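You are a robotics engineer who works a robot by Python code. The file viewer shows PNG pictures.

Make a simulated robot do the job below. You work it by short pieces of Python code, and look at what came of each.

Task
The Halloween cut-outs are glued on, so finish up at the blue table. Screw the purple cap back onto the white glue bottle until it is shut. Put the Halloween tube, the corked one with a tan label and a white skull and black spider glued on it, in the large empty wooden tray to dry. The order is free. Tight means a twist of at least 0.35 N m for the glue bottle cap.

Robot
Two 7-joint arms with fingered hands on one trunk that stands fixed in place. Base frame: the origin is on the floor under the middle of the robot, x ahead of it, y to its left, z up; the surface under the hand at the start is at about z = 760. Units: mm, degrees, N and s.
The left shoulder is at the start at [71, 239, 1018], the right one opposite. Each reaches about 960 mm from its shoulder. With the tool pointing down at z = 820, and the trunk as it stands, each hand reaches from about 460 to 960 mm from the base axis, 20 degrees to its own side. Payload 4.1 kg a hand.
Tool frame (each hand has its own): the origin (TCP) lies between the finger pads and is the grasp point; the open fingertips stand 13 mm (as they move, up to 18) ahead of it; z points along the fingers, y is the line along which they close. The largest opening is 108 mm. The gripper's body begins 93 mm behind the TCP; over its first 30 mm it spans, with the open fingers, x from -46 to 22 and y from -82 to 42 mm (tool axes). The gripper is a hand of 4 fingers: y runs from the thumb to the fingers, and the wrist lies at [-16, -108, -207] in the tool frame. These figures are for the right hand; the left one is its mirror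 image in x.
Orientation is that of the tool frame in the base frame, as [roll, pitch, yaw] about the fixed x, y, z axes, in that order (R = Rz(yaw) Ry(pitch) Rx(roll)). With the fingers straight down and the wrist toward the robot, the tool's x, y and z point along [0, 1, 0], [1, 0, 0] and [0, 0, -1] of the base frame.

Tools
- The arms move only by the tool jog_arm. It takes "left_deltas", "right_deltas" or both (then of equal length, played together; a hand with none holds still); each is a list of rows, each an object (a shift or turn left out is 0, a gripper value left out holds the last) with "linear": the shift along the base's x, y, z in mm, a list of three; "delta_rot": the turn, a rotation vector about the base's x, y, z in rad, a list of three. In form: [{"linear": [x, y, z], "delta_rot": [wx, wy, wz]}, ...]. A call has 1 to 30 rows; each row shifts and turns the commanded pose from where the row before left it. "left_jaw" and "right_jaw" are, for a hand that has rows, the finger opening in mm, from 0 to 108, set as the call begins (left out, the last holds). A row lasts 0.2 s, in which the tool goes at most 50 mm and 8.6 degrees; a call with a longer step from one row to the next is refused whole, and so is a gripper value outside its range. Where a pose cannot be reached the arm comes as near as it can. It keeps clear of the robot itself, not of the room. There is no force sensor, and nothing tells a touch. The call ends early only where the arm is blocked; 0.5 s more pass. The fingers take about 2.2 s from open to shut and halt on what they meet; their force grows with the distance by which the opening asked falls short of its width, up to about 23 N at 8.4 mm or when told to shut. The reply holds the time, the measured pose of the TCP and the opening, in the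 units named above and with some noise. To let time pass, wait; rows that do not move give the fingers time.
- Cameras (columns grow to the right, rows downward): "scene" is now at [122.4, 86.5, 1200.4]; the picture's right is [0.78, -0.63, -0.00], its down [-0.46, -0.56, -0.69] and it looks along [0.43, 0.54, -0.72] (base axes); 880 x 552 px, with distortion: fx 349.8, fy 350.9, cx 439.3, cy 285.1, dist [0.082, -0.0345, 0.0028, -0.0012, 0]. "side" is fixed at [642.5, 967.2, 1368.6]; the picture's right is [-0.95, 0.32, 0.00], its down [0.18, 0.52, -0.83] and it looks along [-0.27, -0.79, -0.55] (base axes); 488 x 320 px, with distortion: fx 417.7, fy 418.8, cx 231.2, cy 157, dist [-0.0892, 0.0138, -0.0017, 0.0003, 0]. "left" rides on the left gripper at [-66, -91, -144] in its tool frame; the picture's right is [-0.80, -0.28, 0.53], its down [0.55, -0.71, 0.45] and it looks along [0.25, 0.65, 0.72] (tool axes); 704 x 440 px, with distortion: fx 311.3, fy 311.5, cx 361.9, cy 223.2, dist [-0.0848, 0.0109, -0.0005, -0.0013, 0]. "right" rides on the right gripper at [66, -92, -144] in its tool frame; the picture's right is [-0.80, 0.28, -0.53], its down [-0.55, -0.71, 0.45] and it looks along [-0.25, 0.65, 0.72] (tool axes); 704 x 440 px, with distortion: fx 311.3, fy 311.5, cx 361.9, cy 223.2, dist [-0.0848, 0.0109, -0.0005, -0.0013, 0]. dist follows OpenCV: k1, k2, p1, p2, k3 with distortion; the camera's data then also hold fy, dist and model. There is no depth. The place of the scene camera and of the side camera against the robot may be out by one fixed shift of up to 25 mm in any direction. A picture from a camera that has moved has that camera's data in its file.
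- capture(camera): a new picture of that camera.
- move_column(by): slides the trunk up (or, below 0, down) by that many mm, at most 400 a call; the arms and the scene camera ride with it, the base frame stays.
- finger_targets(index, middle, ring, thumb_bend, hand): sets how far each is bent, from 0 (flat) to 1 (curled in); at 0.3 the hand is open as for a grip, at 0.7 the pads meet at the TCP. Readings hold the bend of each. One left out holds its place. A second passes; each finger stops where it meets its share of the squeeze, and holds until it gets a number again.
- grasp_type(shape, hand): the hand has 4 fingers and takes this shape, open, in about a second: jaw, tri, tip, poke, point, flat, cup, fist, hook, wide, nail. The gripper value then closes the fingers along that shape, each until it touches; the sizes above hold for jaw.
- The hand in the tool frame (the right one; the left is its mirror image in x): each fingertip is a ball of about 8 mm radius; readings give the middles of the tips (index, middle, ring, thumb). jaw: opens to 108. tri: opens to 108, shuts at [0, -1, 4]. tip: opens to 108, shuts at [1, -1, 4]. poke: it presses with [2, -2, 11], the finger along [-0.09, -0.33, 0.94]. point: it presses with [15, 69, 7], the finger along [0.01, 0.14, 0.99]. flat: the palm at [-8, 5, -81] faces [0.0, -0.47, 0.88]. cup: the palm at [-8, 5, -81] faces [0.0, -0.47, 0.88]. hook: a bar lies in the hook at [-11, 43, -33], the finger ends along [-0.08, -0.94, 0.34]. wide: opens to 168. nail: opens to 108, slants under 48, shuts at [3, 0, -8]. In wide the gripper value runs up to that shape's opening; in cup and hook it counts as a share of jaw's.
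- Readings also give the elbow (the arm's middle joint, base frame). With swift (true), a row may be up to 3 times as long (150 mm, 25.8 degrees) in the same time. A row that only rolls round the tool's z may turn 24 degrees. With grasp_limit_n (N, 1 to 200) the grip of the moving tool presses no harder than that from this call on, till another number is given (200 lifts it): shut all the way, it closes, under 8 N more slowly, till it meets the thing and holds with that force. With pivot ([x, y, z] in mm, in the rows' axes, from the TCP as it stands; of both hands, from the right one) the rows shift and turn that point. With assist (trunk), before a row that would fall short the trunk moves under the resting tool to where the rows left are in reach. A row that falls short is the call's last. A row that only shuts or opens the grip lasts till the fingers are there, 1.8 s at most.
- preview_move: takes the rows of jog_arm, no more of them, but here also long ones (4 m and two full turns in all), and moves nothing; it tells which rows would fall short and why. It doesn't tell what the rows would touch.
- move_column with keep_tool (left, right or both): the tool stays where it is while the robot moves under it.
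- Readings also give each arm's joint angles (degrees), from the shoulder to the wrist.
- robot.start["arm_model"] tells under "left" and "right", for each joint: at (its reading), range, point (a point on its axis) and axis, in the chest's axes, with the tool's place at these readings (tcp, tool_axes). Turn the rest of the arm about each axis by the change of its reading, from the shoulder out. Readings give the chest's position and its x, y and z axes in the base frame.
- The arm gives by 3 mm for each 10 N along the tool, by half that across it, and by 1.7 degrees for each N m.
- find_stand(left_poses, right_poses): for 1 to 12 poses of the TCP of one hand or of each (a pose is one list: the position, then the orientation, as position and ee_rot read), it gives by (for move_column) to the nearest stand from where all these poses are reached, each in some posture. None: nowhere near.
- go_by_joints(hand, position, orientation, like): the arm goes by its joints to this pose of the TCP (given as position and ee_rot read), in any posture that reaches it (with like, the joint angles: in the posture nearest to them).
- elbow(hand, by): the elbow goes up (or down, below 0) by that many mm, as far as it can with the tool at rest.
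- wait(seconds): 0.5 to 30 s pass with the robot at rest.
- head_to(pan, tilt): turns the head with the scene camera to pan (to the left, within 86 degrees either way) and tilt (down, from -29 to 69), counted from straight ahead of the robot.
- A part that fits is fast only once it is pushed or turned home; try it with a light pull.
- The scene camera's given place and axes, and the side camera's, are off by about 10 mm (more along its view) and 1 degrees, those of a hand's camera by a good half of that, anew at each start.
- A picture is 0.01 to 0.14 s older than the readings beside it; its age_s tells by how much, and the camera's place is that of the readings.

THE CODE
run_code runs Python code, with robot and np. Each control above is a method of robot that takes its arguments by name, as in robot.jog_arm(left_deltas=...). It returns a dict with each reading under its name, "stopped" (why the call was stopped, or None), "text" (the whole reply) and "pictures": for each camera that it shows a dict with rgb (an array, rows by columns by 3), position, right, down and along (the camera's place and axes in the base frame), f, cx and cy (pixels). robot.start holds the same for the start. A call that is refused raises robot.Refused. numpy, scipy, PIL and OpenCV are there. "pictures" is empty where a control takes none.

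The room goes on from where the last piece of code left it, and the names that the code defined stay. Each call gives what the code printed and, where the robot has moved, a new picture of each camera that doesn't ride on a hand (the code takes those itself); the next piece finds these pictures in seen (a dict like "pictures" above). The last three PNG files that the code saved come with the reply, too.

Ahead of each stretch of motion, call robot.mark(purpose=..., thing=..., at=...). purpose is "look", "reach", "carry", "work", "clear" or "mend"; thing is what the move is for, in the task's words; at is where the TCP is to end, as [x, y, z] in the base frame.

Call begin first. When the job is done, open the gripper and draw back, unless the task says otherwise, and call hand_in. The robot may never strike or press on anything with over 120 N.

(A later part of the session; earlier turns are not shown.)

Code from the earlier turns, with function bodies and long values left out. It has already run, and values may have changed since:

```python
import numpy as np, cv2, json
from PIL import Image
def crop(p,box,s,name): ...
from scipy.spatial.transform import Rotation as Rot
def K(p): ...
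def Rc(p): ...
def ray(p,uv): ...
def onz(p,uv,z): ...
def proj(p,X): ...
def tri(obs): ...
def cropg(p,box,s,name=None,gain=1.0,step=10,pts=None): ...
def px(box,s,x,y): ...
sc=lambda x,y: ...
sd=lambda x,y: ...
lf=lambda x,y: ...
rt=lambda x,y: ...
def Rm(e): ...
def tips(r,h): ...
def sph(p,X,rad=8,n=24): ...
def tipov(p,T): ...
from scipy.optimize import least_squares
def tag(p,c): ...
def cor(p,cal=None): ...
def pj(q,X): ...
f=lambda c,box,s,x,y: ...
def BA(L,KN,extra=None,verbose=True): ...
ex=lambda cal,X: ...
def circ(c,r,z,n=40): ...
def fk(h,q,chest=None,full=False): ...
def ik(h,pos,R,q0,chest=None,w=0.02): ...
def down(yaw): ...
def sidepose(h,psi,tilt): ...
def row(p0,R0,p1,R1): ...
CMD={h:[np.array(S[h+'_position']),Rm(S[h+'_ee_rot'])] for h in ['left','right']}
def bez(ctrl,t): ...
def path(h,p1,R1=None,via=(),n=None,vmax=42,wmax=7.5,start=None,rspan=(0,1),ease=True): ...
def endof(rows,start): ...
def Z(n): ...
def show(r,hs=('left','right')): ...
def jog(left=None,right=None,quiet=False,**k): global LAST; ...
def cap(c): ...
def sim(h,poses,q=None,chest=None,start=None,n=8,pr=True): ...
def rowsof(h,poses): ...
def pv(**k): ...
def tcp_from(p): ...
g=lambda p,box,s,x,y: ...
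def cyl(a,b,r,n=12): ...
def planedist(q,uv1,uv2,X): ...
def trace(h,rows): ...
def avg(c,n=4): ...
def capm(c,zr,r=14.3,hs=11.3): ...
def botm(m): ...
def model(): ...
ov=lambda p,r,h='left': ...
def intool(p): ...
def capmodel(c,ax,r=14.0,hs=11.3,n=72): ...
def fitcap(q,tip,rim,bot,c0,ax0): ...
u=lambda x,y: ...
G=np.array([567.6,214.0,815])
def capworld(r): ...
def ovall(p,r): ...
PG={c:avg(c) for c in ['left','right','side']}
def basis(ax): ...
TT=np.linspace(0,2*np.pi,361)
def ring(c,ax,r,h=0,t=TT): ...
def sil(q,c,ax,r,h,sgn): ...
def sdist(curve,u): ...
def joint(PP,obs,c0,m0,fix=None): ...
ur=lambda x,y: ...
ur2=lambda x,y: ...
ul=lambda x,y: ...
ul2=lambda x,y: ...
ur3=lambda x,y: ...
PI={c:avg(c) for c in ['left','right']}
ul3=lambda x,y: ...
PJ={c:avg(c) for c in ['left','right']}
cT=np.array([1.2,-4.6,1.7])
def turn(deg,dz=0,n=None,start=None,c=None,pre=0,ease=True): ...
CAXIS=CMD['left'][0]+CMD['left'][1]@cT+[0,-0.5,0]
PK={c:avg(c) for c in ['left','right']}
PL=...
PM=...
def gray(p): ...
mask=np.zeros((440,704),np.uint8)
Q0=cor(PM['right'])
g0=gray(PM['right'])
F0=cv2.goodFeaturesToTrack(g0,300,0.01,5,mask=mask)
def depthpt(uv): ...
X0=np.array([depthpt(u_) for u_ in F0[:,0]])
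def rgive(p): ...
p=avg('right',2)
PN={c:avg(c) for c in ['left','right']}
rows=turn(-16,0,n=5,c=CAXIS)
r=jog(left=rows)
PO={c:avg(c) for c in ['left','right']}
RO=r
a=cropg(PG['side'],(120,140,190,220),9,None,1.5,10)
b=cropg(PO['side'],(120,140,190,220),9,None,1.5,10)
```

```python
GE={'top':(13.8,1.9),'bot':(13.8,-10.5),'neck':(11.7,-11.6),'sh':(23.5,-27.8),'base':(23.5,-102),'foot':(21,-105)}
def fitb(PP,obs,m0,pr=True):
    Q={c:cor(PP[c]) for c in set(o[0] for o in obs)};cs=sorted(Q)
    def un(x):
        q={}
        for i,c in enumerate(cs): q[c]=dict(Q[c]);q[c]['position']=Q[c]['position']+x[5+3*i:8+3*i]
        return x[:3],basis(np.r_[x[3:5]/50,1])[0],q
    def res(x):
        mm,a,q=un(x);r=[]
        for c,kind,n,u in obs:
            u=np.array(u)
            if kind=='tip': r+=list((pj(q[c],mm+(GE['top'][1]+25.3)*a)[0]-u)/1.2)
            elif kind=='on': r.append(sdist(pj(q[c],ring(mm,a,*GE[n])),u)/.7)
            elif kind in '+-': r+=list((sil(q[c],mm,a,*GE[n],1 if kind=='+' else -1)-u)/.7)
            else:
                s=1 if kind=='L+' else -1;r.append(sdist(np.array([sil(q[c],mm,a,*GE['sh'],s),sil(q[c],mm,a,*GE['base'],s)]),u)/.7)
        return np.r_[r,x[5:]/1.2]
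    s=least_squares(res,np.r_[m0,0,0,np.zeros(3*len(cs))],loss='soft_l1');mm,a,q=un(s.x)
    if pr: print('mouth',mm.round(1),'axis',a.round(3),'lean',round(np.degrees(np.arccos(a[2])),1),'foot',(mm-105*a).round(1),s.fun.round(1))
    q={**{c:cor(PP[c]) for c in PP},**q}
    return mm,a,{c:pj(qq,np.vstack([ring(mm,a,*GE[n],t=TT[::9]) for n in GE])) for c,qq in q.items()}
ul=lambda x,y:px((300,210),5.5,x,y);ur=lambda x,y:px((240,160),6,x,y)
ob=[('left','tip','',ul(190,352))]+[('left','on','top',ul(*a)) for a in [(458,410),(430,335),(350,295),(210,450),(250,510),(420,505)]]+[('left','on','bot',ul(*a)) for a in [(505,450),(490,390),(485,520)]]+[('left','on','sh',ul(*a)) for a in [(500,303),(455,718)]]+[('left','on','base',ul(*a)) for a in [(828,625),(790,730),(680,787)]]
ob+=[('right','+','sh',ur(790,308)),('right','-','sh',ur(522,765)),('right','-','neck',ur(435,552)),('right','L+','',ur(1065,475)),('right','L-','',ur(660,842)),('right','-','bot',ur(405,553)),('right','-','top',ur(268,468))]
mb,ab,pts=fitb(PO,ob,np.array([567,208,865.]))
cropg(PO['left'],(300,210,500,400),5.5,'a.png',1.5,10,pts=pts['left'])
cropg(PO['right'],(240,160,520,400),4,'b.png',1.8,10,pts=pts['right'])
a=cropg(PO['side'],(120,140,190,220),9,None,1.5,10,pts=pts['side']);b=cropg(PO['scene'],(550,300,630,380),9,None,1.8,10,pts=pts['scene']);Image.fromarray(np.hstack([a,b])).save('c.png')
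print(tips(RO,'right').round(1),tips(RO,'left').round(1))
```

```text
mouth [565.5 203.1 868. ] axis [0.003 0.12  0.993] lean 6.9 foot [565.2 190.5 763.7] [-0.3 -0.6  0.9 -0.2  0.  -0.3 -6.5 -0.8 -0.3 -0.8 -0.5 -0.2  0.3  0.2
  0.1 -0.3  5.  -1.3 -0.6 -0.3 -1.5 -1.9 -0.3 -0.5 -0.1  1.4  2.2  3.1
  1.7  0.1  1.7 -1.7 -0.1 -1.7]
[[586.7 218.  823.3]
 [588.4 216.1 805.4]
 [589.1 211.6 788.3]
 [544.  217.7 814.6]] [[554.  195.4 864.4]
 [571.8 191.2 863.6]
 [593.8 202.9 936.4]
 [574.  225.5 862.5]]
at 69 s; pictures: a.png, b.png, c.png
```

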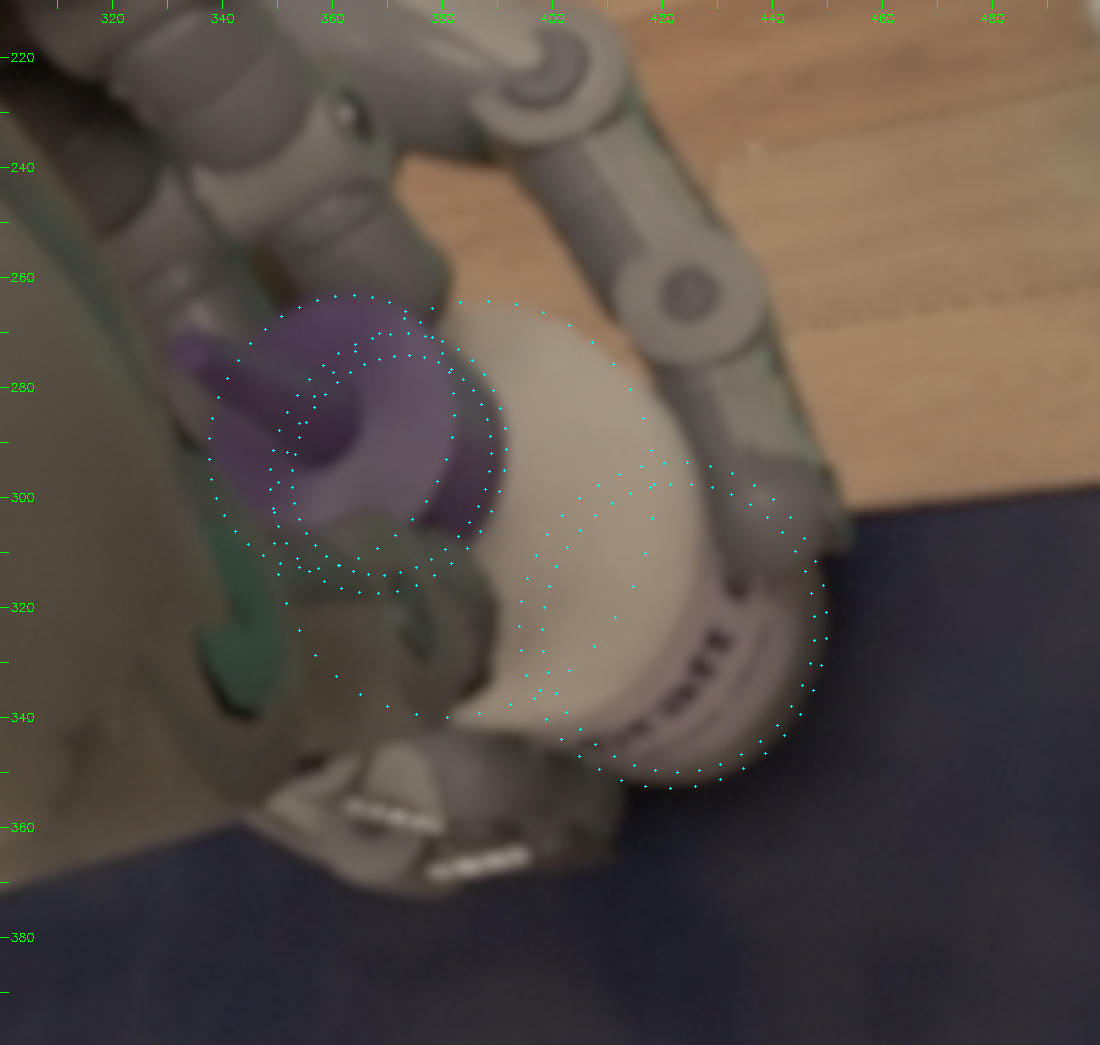

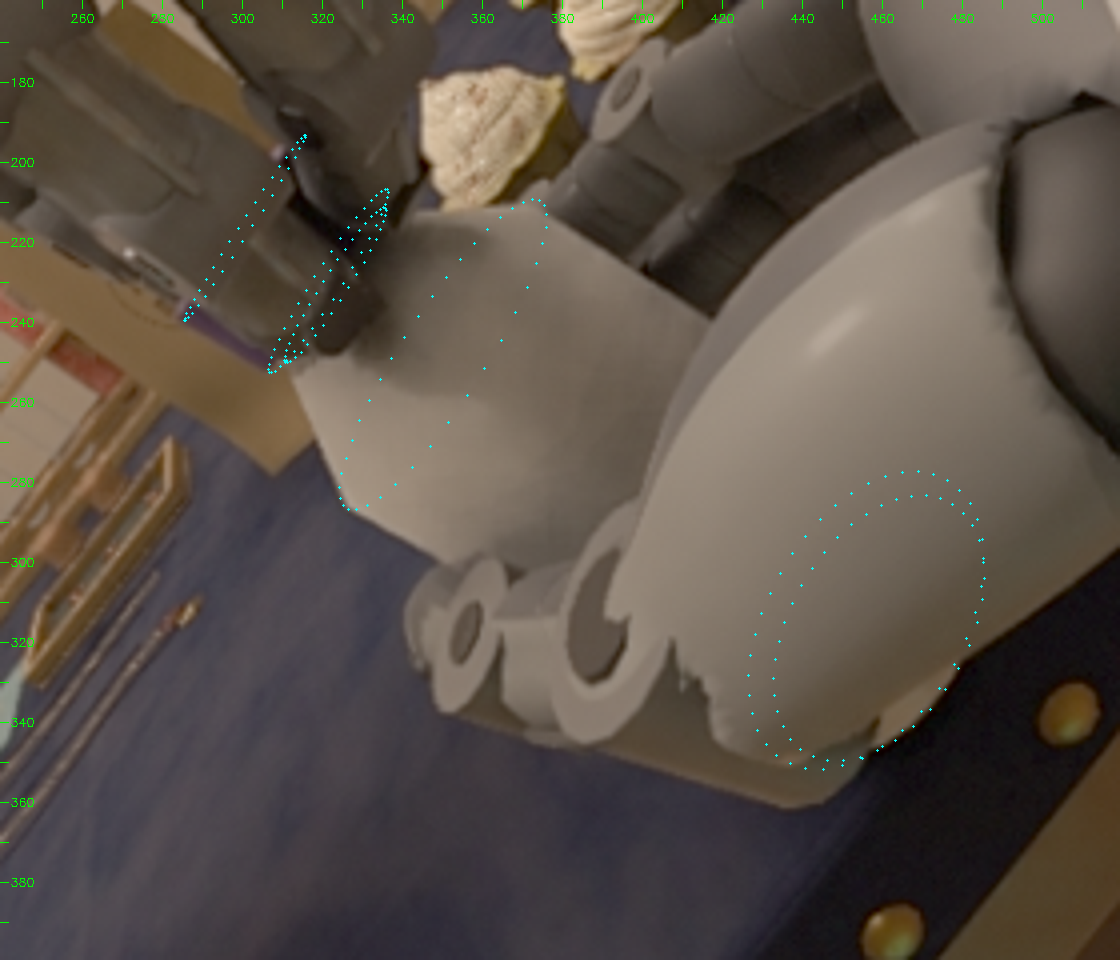

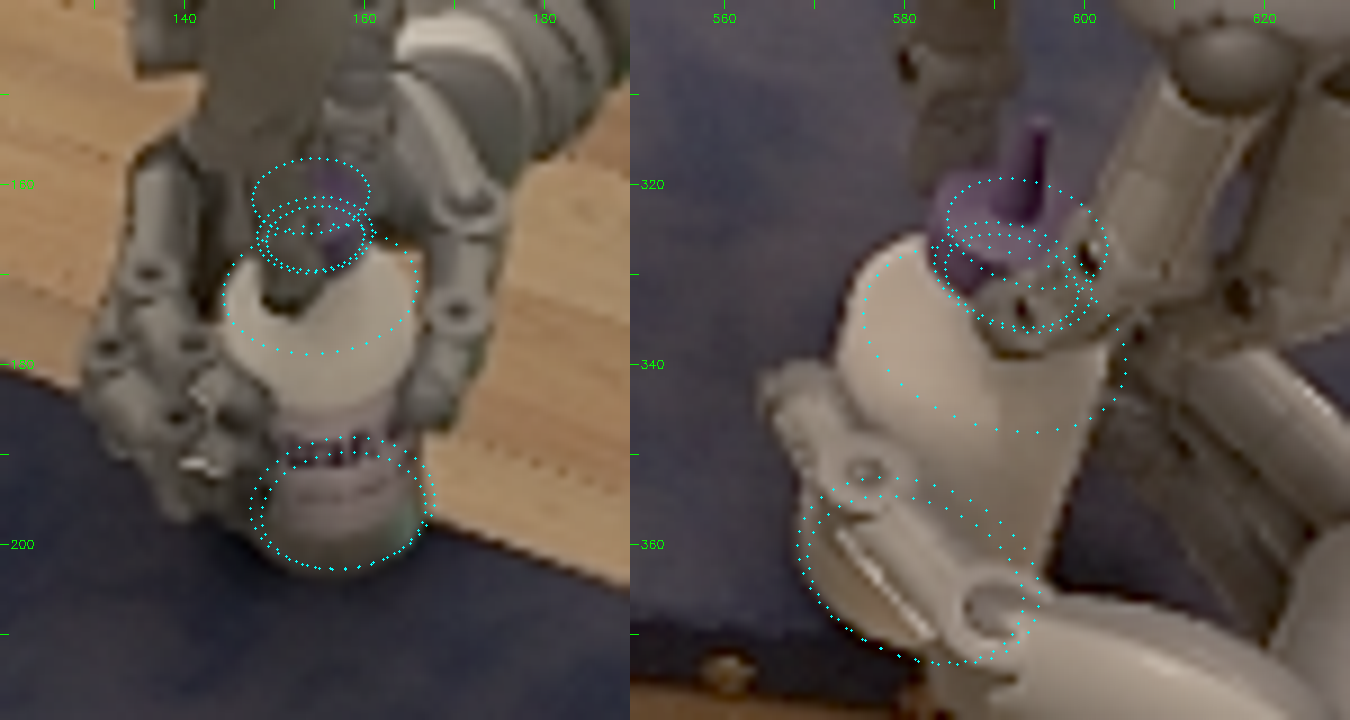

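```python
robot.mark(purpose='mend',thing='glue bottle',at=CMD['right'][0].tolist())
r=jog(right=Z(1),right_jaw=72);show(r,['left'])
PQ={c:avg(c) for c in ['left','right','side']};RQ=r;print(rgive(PQ['right']))
cropg(PQ['left'],(300,210,500,400),5.5,'a.png',1.5,10)
cropg(PQ['right'],(240,160,420,340),6,'b.png',1.8,10)
cropg(PQ['side'],(120,140,190,220),9,'c.png',1.5,10)
```

```text
clock 71.0 stopped None chest [5.2, 2.4, 1168.0]
right [566.4, 213.7, 815.6] [-177.0, -85.1, 85.0] w 69.9 err [-1.2 -0.3  0.6] [ 0.12  0.25 -0.01] 
   tips [[8.8, 43.6, 3.9], [-8.6, 44.8, 4.0], [-27.6, 44.1, 0.1], [-4.6, -43.9, 1.3]] bend [0.44, 0.43, 0.43, 0.45] 
   q [27.9, 11.5, -48.2, 78.5, -137.2, 1.9, -107.5] elbow [277.4, -275.6, 842.3]
clock 71.0 stopped None chest [5.2, 2.4, 1168.0]
left [564.2, 206.5, 864.2] [176.8, 0.4, -20.6] w 14.2 err [ 0.2  0.4 -3.4] [-0.49  0.    0.42] 
   tips [[-9.8, 10.9, 4.1], [8.8, 11.0, 4.1], [27.0, -4.5, -69.9], [1.2, -22.3, 1.9]] bend [0.67, 0.67, 1.0, 0.58] 
   q [69.0, 64.0, -73.8, 101.9, 125.2, -62.4, -71.6] elbow [358.7, 508.9, 1166.5]
(array([ 0.11, -0.28, -0.8 , -0.14,  0.13, -0.1 ]), 0.09)
at 71 s; pictures: scene, side, a.png, b.png, c.png
```

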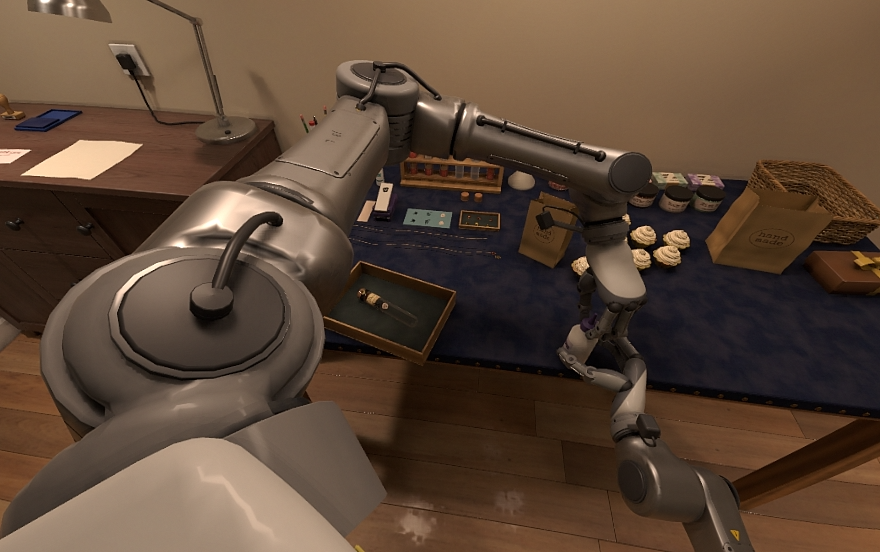

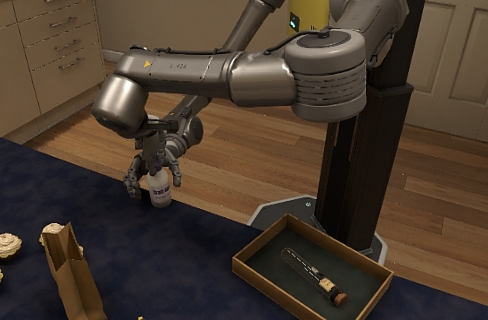

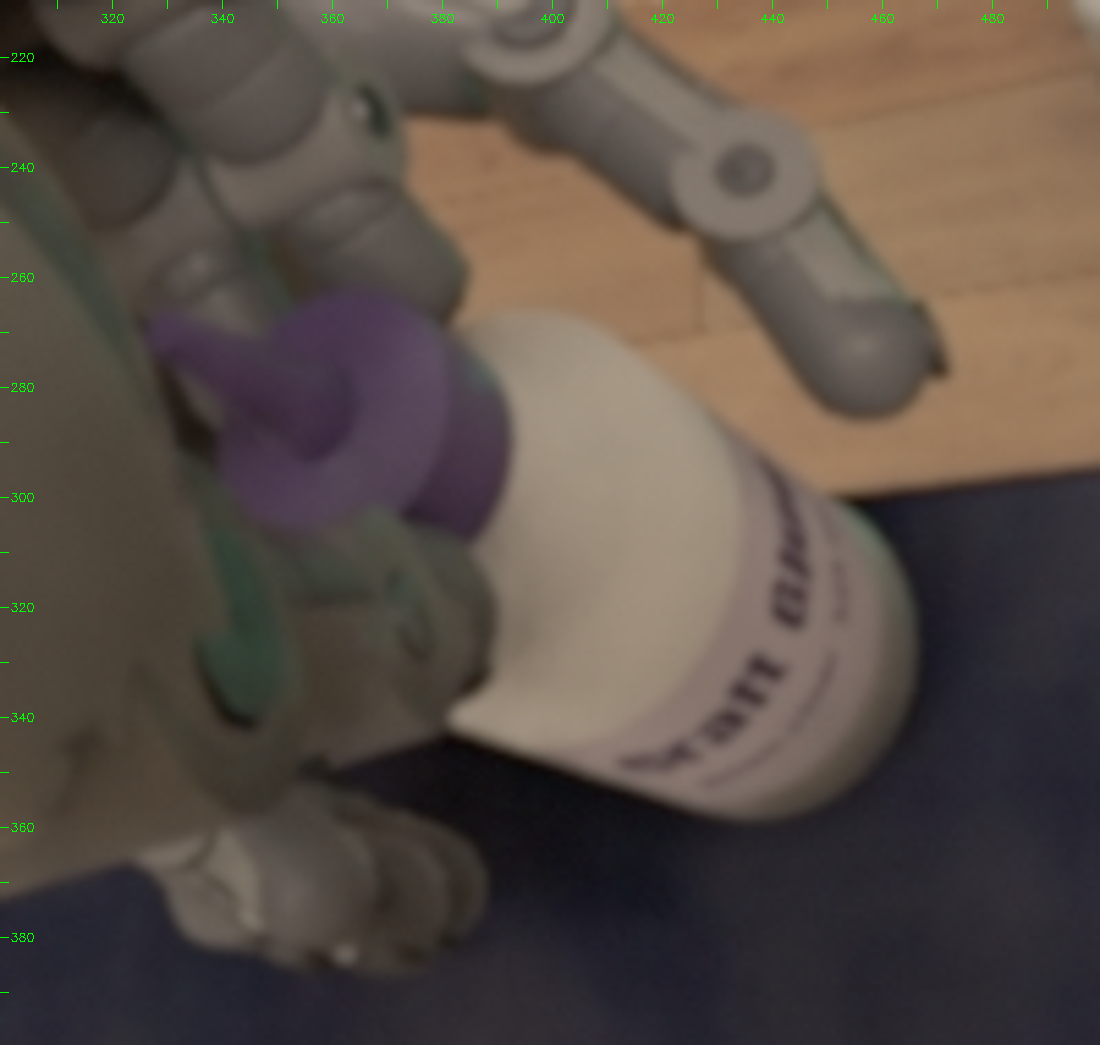

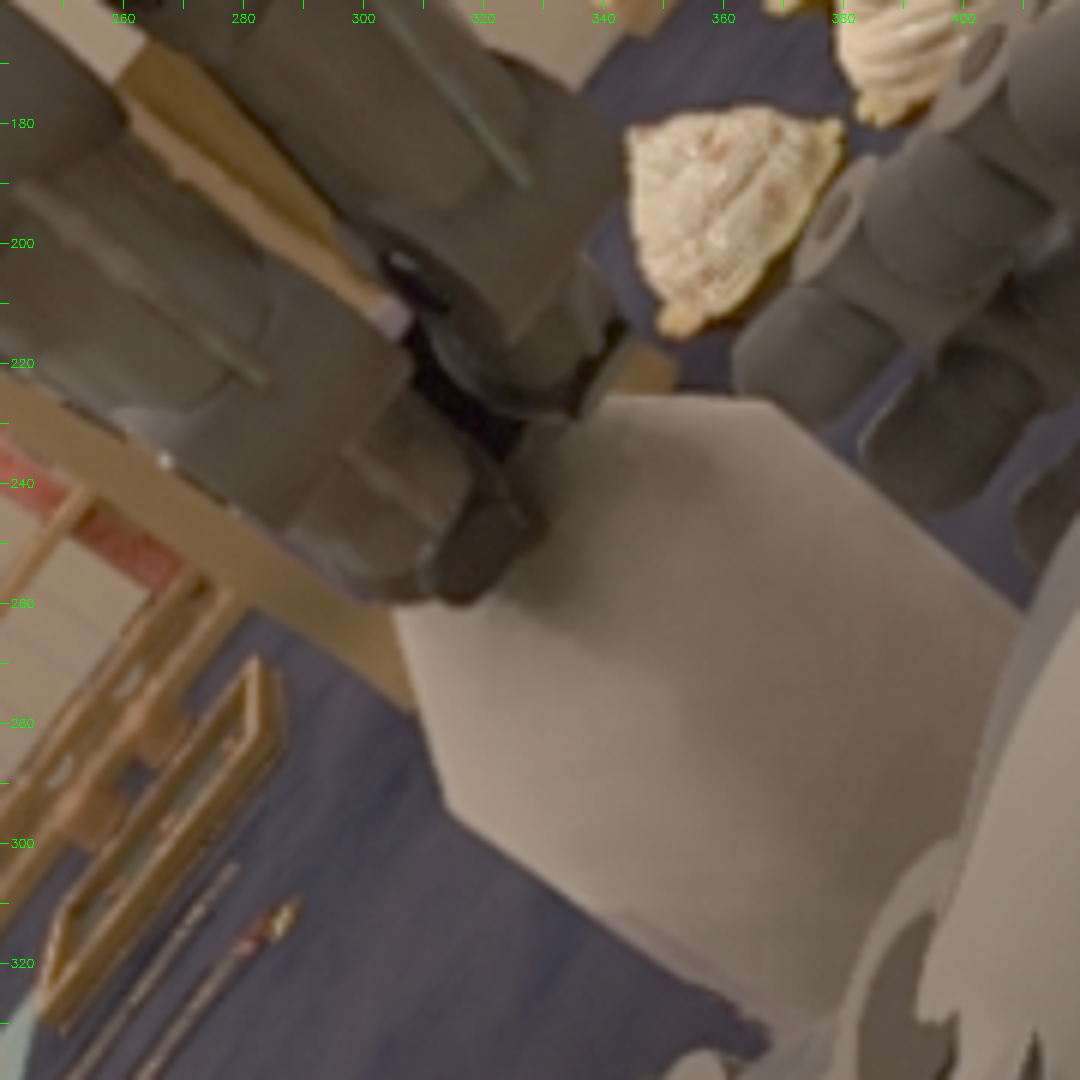

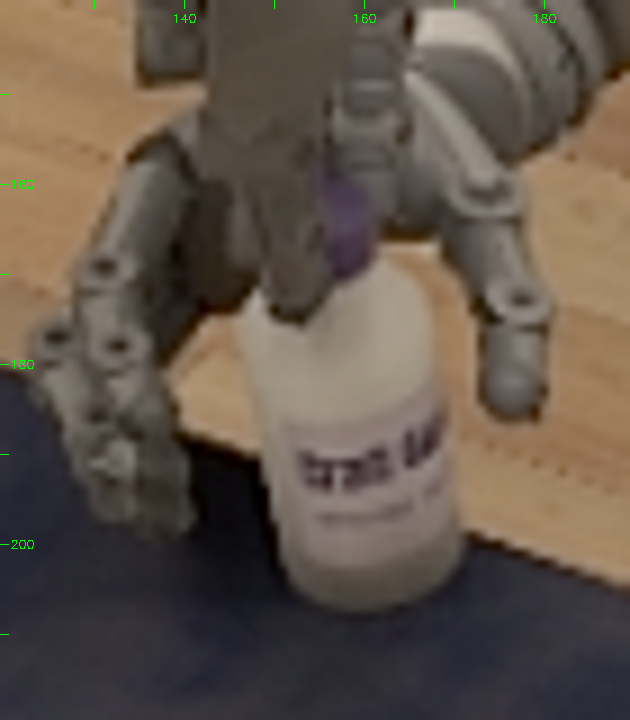

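```python
ob=[('left','tip','',ul(168,338))]+[('left','on','top',ul(*a)) for a in [(450,410),(425,335),(350,292),(218,460),(410,505)]]+[('left','on','bot',ul(*a)) for a in [(513,440),(495,380),(490,520)]]+[('left','on','sh',ul(*a)) for a in [(535,308),(485,318),(447,722)]]+[('left','on','base',ul(*a)) for a in [(918,635),(880,755),(760,822),(895,555)]]
ob+=[('right','+','sh',ur(770,400)),('right','-','sh',ur(447,810)),('right','L+','',ur(1025,610)),('right','L-','',ur(690,980))]
mb,ab,pts=fitb(PQ,ob,np.array([566,209,865.]))
cropg(PQ['left'],(300,210,500,400),5.5,'a.png',1.5,10,pts=np.vstack([pts['left'],ov(PQ['left'],RQ,'right')]))
cropg(PQ['side'],(120,140,190,220),9,'c.png',1.5,10,pts=pts['side'])
print(tips(RQ,'right').round(1),tips(RQ,'left').round(1),tcp_from(PQ['left'])[0],tcp_from(PQ['right'])[0],CMD['left'][0],CMD['right'][0])
```

```text
mouth [564.7 207.9 867.7] axis [ 0.058 -0.003  0.998] lean 3.3 foot [558.7 208.1 762.9] [-1.2 -0.   0.9 -1.2  0.4 -0.4 -0.3 -0.1 -0.7 -0.7 -0.3 -1.9 -1.2  0.5
 -0.3  0.1  0.9  1.6 -0.7  0.1 -0.  -0.6 -1.   2.1  0.3  1.4 -2.1 -0.3
 -1.4]
[[610.2 216.8 823.8]
 [611.2 215.4 806.5]
 [610.3 209.9 787.9]
 [522.5 216.1 811.1]] [[551.1 199.6 860.8]
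 [568.5 192.9 860.7]
 [592.9 204.7 933.5]
 [573.1 226.8 861. ]] [561.13306584 203.51565183 864.72789504] [568.08773196 213.64335067 818.35798754] [563.98535914 206.14196227 867.5921443 ] [567.6 214.  815. ]
at 71 s; pictures: a.png, c.png
```

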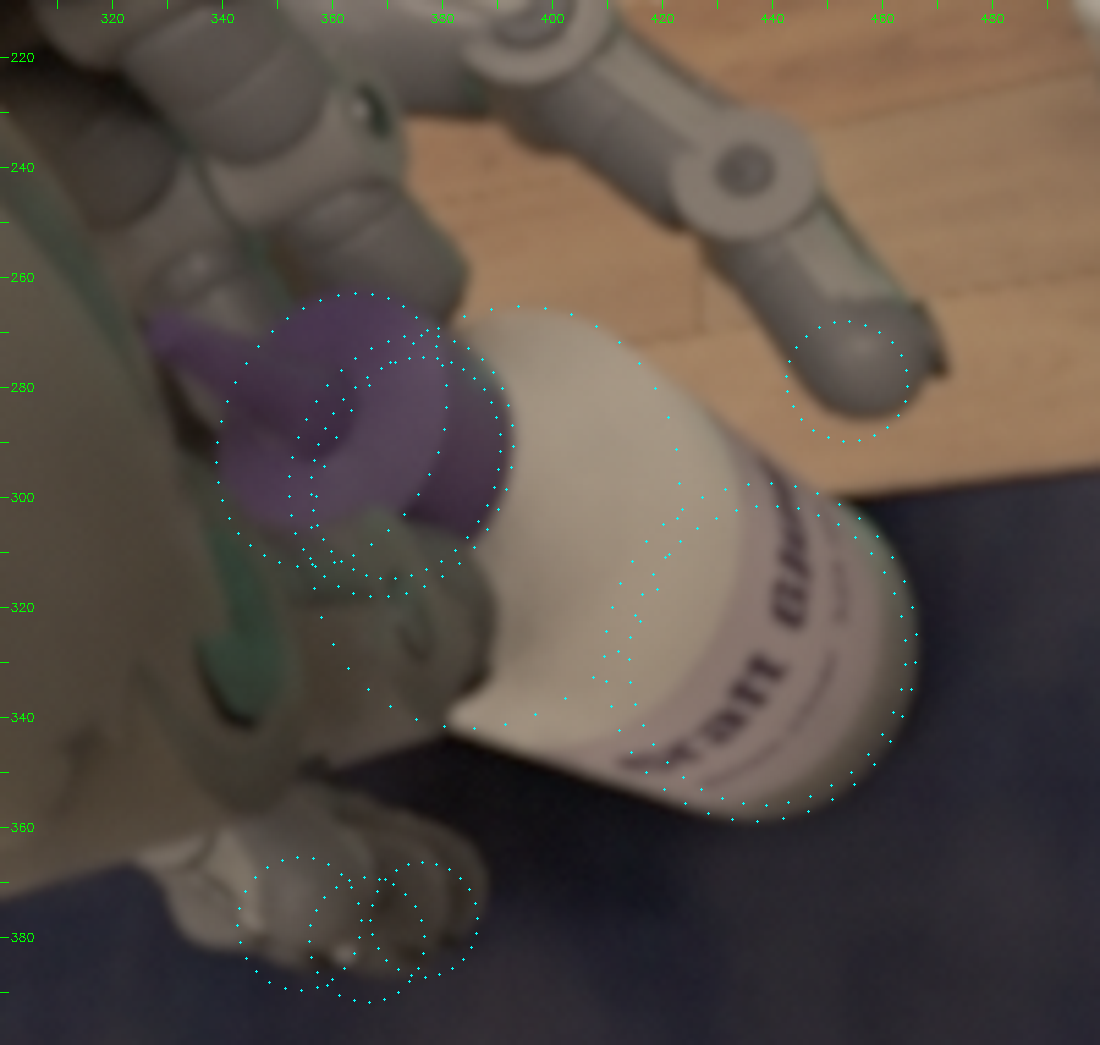

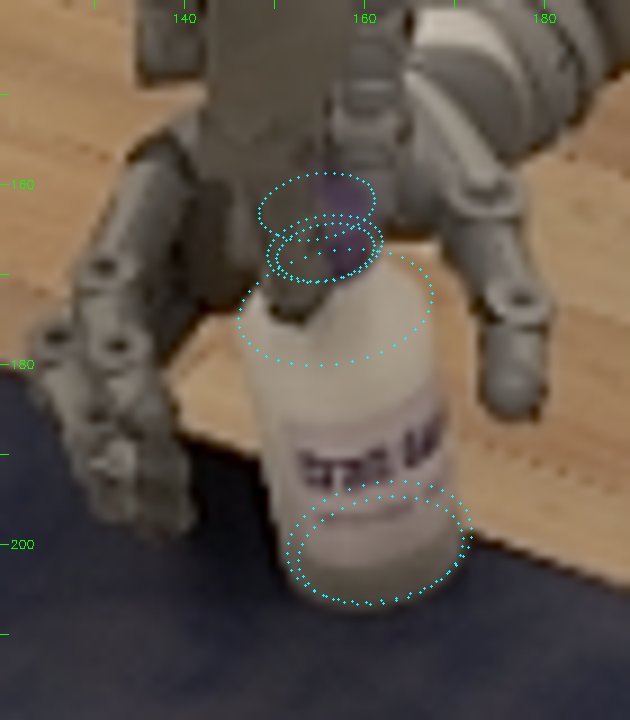

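```python
p0,R0=CMD['left'];c0=p0+R0@cT
dR=Rot.from_rotvec([0,0,np.radians(24)])*Rot.from_rotvec(np.cross(ab,[0,0,1.]))
rv=dR.as_rotvec();rows=[];pp=p0;sp=0
for s,z in zip([0.0,0.15,0.42,0.72,0.94,1,1],[2.0,3.5,3.5,3.5,2.5,0.3,-1.2]):
    p=c0+Rot.from_rotvec(rv*s).as_matrix()@(p0-c0)+np.array([0,8,0])*s+[0,0,z]
    rows.append({'linear':(p-pp).tolist(),'delta_rot':(rv*(s-sp)).tolist()});pp=p;sp=s
robot.mark(purpose='mend',thing='glue bottle',at=pp.tolist())
r=jog(left=rows);show(r,['right'])
PR={c:avg(c) for c in ['left','right','side']};RR=r;print(rgive(PR['right']))
cropg(PR['left'],(300,210,500,400),5.5,'a.png',1.5,10)
cropg(PR['right'],(240,160,420,340),6,'b.png',1.8,10)
cropg(PR['side'],(120,140,190,220),9,'c.png',1.5,10)
```

```text
clock 72.8 stopped None chest [5.2, 0.4, 1169.7]
left [565.6, 213.6, 864.4] [177.9, -2.6, 3.4] w 13.9 err [-0.1  0.3 -1.8] [-0.41 -0.06  0.42] 
   tips [[-10.1, 10.0, 4.0], [8.4, 11.3, 4.9], [27.0, -4.5, -69.9], [1.2, -22.5, 3.0]] bend [0.68, 0.68, 1.0, 0.58] 
   q [69.5, 72.1, -80.6, 115.1, 110.2, -39.7, -44.1] elbow [322.1, 542.2, 1190.8]
clock 72.8 stopped None chest [5.2, 0.4, 1169.7]
right [566.2, 213.5, 815.8] [-177.0, -85.1, 85.0] w 69.9 err [-1.4 -0.5  0.8] [ 0.12  0.25 -0.01] 
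   tips [[8.8, 43.6, 3.9], [-8.6, 44.8, 4.0], [-27.6, 44.1, 0.1], [-4.6, -43.9, 1.3]] bend [0.43, 0.43, 0.43, 0.45] 
   q [28.0, 11.6, -48.4, 78.3, -137.2, 1.6, -107.4] elbow [275.2, -277.4, 843.1]
(array([-0.02, -0.3 , -0.58, -0.12,  0.12, -0.1 ]), 0.09)
at 73 s; pictures: scene, side, a.png, b.png, c.png
```

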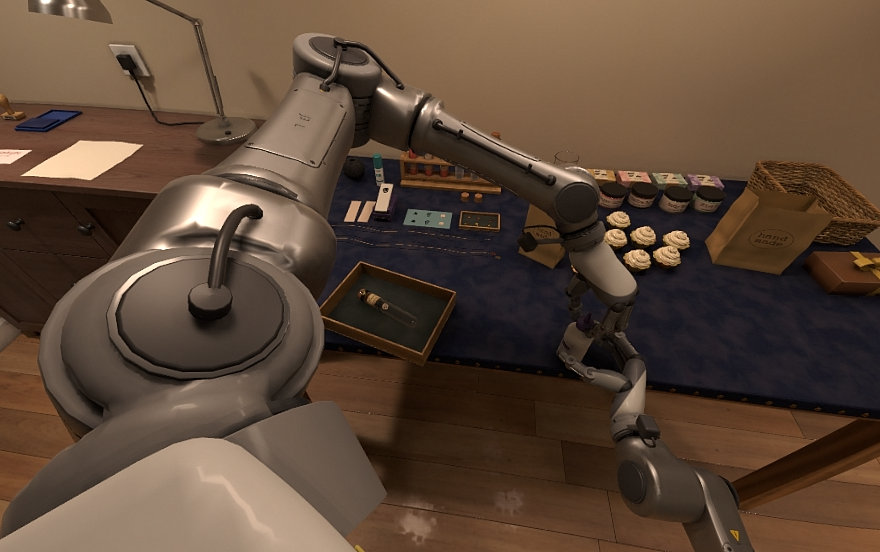

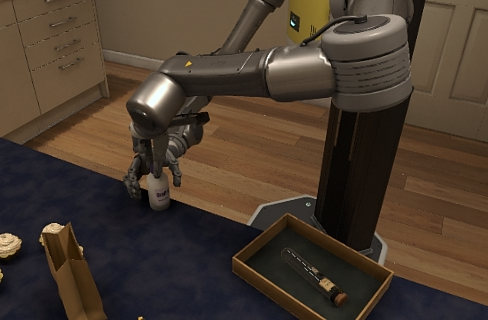

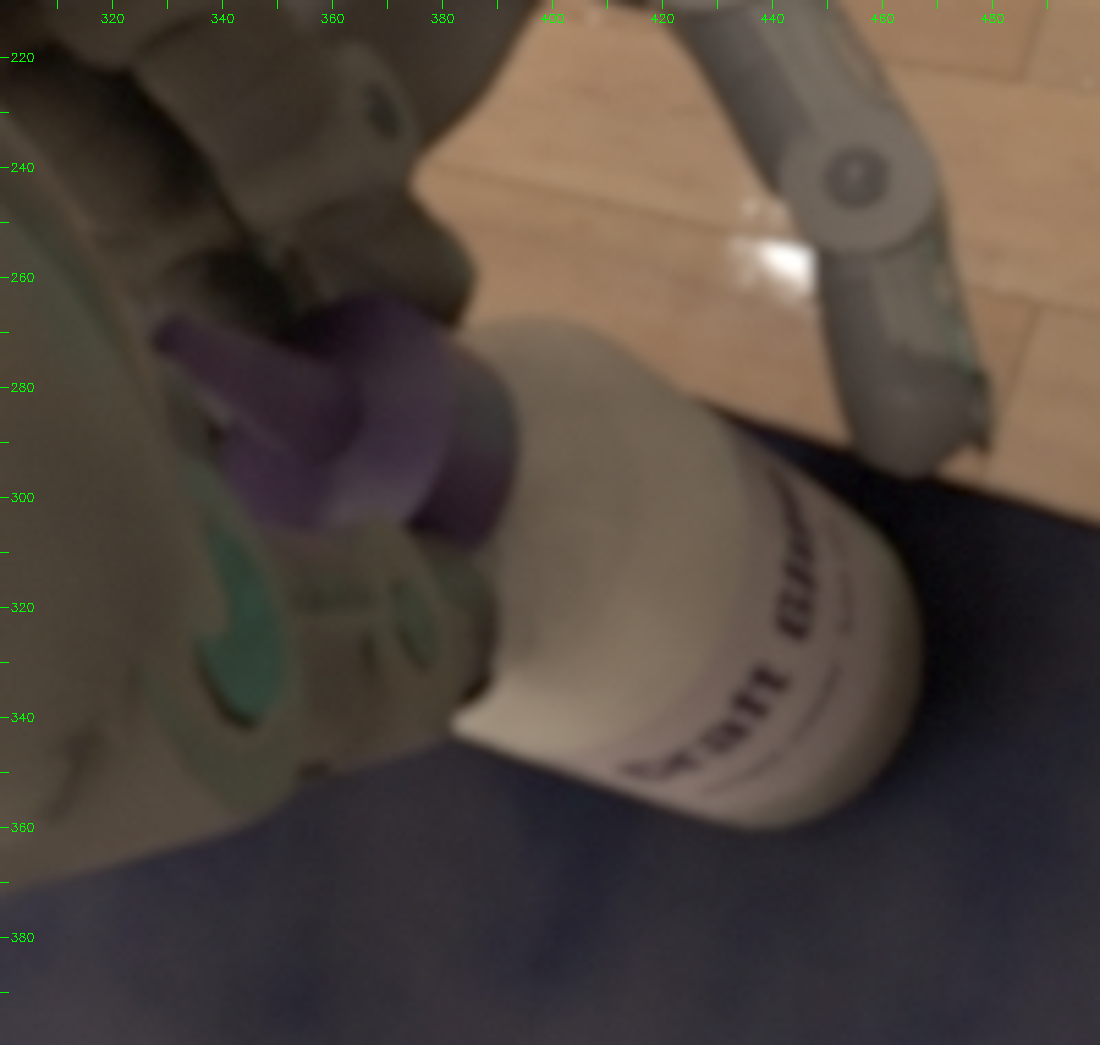

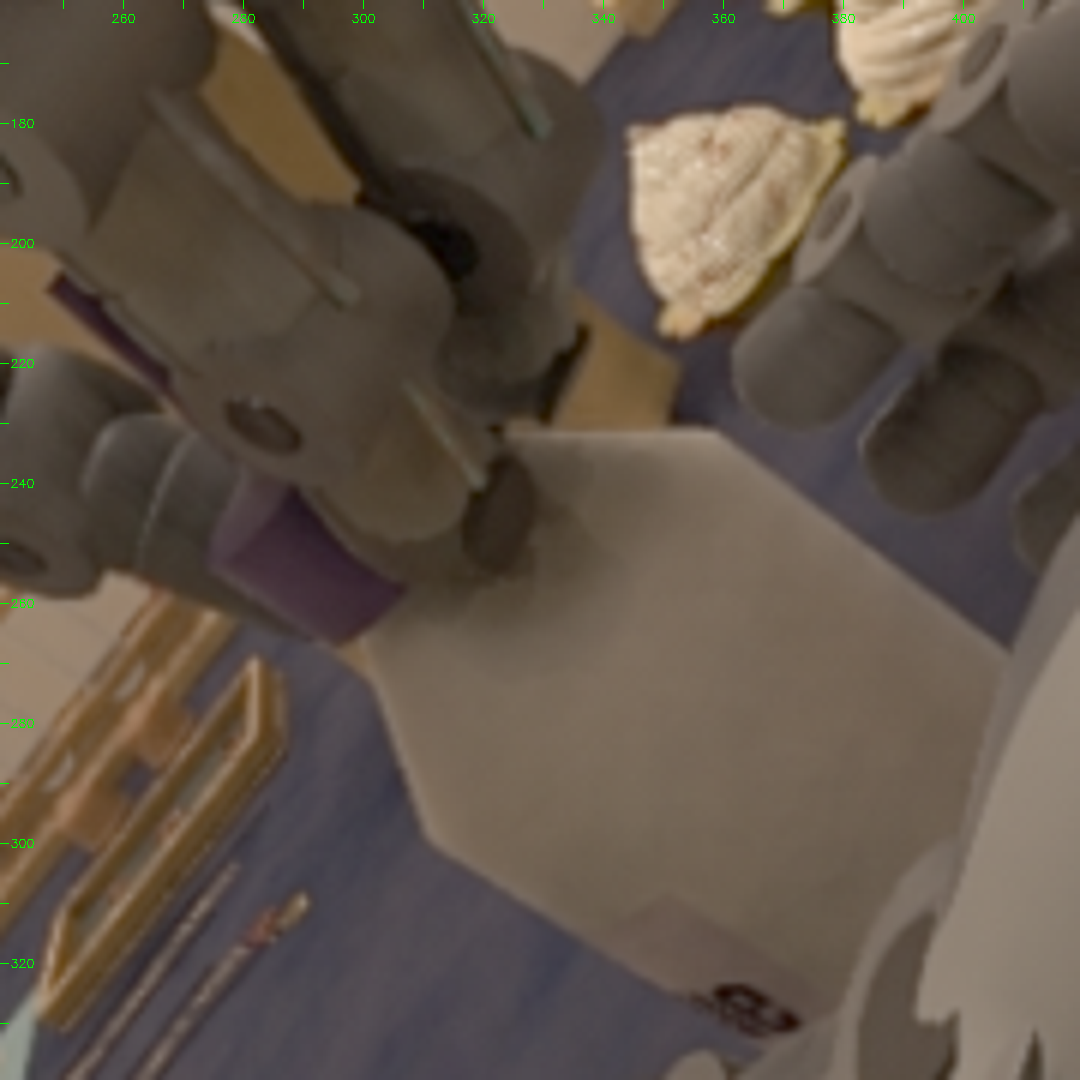

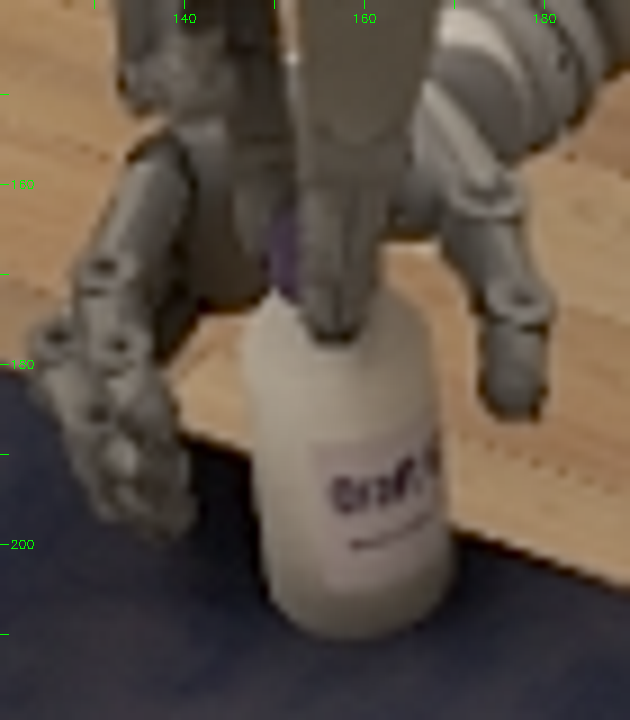

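```python
robot.mark(purpose='mend',thing='glue bottle',at=(CMD['right'][0]+[-0.5,2,0]).tolist())
r=jog(right=[{'linear':[-0.5,2.0,0]}]+Z(11),right_jaw=0,grasp_limit_n=200);show(r,['left'])
PS={c:avg(c) for c in ['left','right','side']};RS=r;base=rgive(PS['right']);print(base)
cropg(PS['left'],(300,210,500,400),5.5,'a.png',1.5,10)
cropg(PS['right'],(240,160,420,340),6,'b.png',1.8,10)
cropg(PS['side'],(120,140,190,220),9,'c.png',1.5,10)
```

```text
clock 75.8 stopped None chest [5.1, 0.5, 1169.7]
right [566.8, 216.1, 815.7] [-177.1, -85.1, 85.2] w 35.6 err [-0.3  0.1  0.7] [0.11 0.24 0.09] 
   tips [[9.1, 24.8, 4.4], [-10.2, 25.1, 4.1], [-28.1, 25.2, 0.0], [-2.8, -30.3, 3.1]] bend [0.58, 0.57, 0.57, 0.55] 
   q [28.0, 11.3, -48.4, 78.2, -137.3, 1.7, -107.5] elbow [278.4, -276.1, 843.6]
clock 75.8 stopped None chest [5.1, 0.5, 1169.7]
left [565.2, 213.6, 864.2] [177.9, -2.6, 3.3] w 13.9 err [-0.5  0.3 -2. ] [-0.41 -0.06  0.32] 
   tips [[-9.8, 10.5, 4.1], [8.4, 11.3, 4.9], [27.0, -4.5, -69.9], [1.2, -22.5, 3.0]] bend [0.68, 0.67, 1.0, 0.58] 
   q [69.4, 72.1, -80.6, 115.1, 110.3, -39.8, -44.3] elbow [322.5, 540.9, 1193.0]
(array([-0.15,  1.76, -0.93, -0.1 ,  0.06, -0.02]), 0.13)
at 76 s; pictures: scene, side, a.png, b.png, c.png
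```

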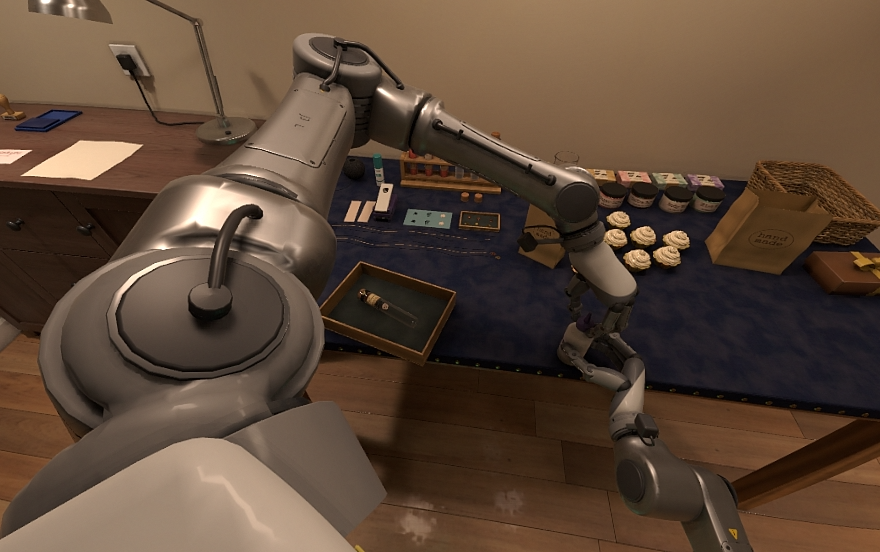

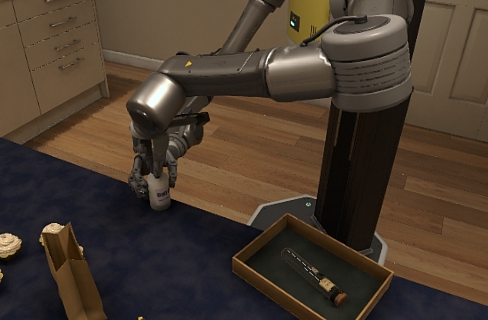

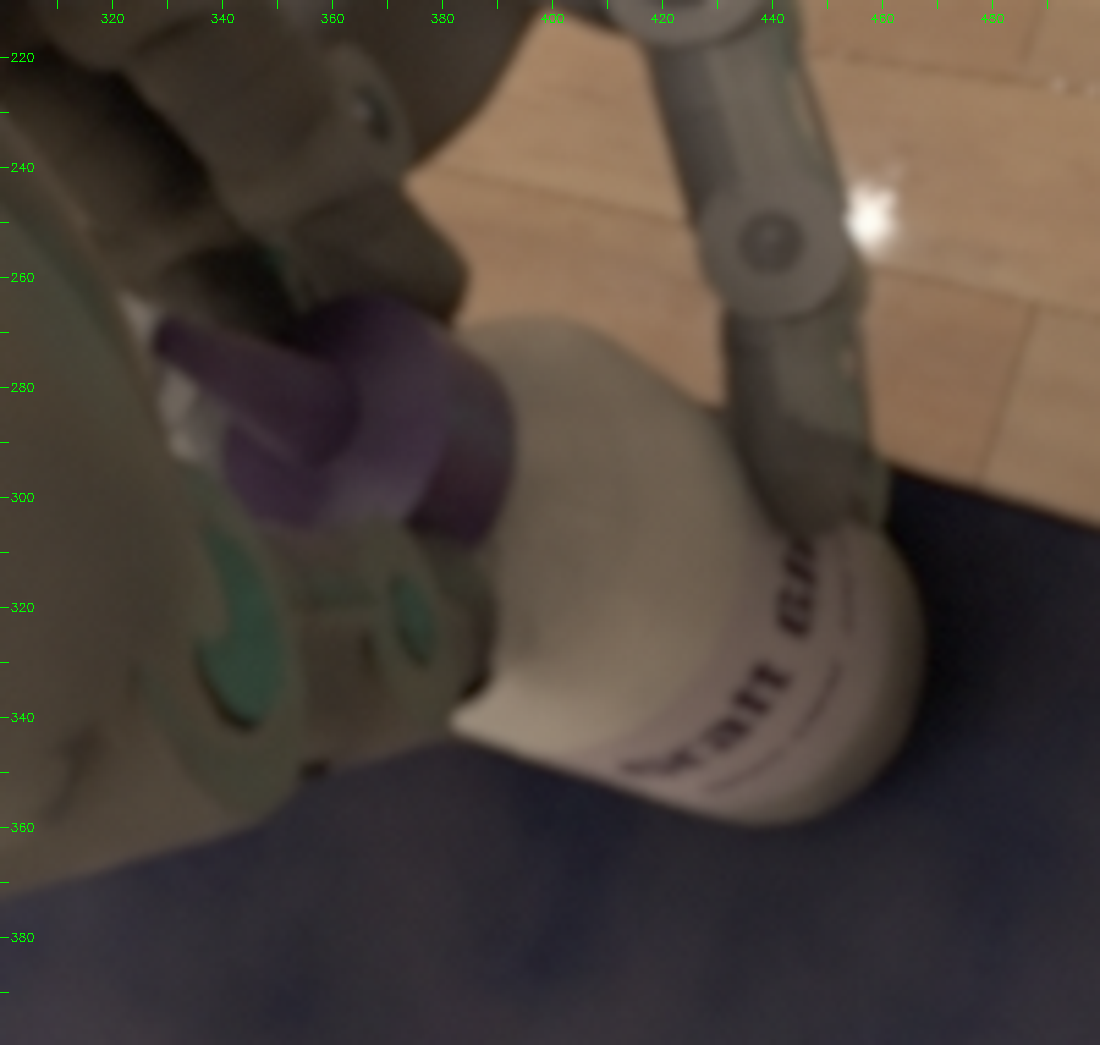

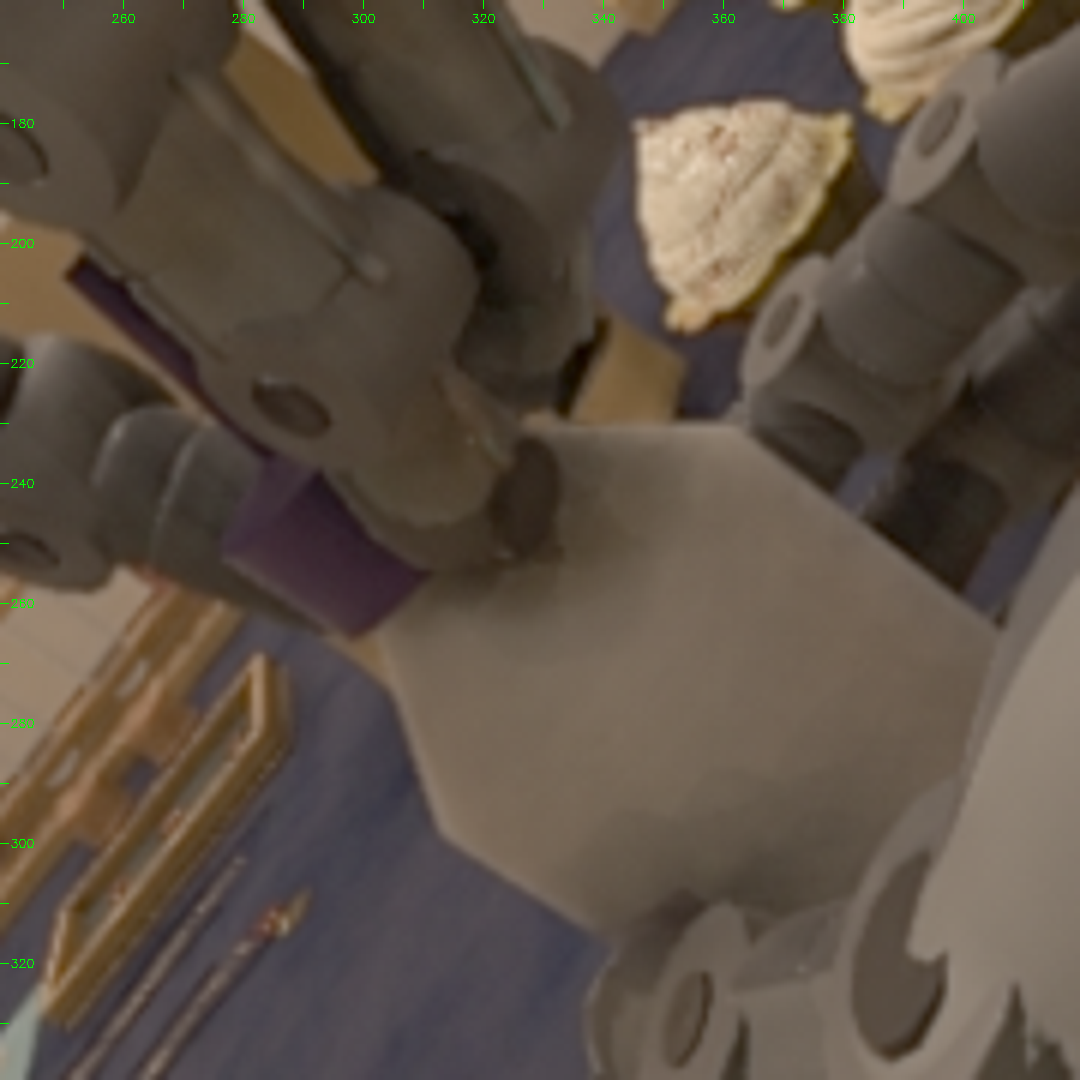

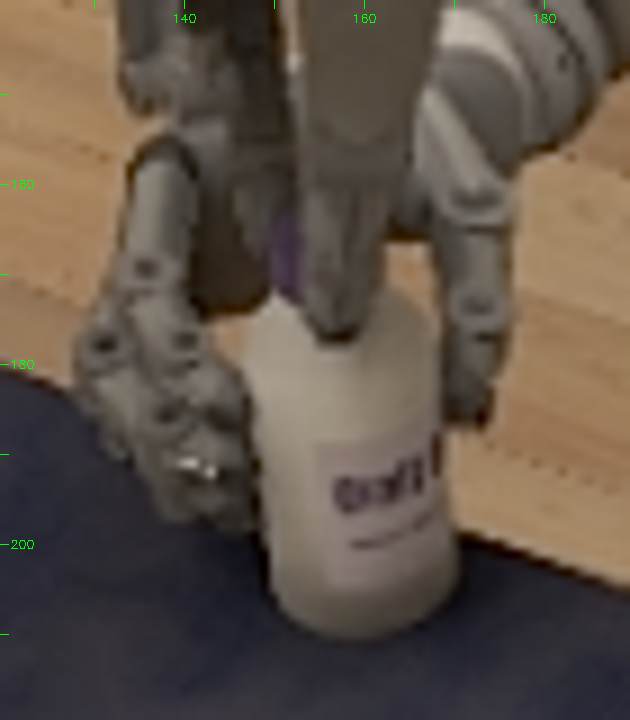

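```python
AX=np.array([0,0,1.]);CAXIS=CMD['left'][0]+CMD['left'][1]@np.array([1.0,-4.0,0])
def tw(d,n):
    rows=turn(-d,0,n=n,c=CAXIS,ease=False)
    robot.mark(purpose='work',thing='purple cap',at=endof(rows,CMD['left'])[0].tolist())
    r=jog(left=rows,quiet=True);p=avg('right',2);gv=rgive(p)[0]-base[0]
    ey=np.degrees(Rot.from_matrix(Rm(r['left_ee_rot'])@CMD['left'][1].T).as_rotvec())[2]
    T=np.array(r['right_fingertips']);sep=T[:3,1].mean()-T[3,1]
    print('give',gv.round(2),'Nm',round(-gv[5]/1.7,2),'left lag',round(ey,2),'sep',round(sep,1),'left tips',r['left_fingertips'][:2],r['left_fingertips'][3])
    return r,p,-gv[5]/1.7,sep
r,p,tq,sep=tw(15,4)
PT={'right':p,'left':avg('left',2),'side':avg('side',2)}
cropg(PT['left'],(300,210,500,400),5.5,'a.png',1.5,10)
cropg(PT['right'],(240,160,420,340),6,'b.png',1.8,10)
cropg(PT['side'],(120,140,190,220),9,'c.png',1.5,10)
```

```text
give [ 0.77  0.55  0.49 -0.05  0.03 -0.57] Nm 0.34 left lag 0.81 sep 55.8 left tips [[-9.8, 10.5, 4.1], [10.3, 10.1, 3.8]] [1.2, -22.5, 3.0]
at 77 s; pictures: scene, side, a.png, b.png, c.png
```

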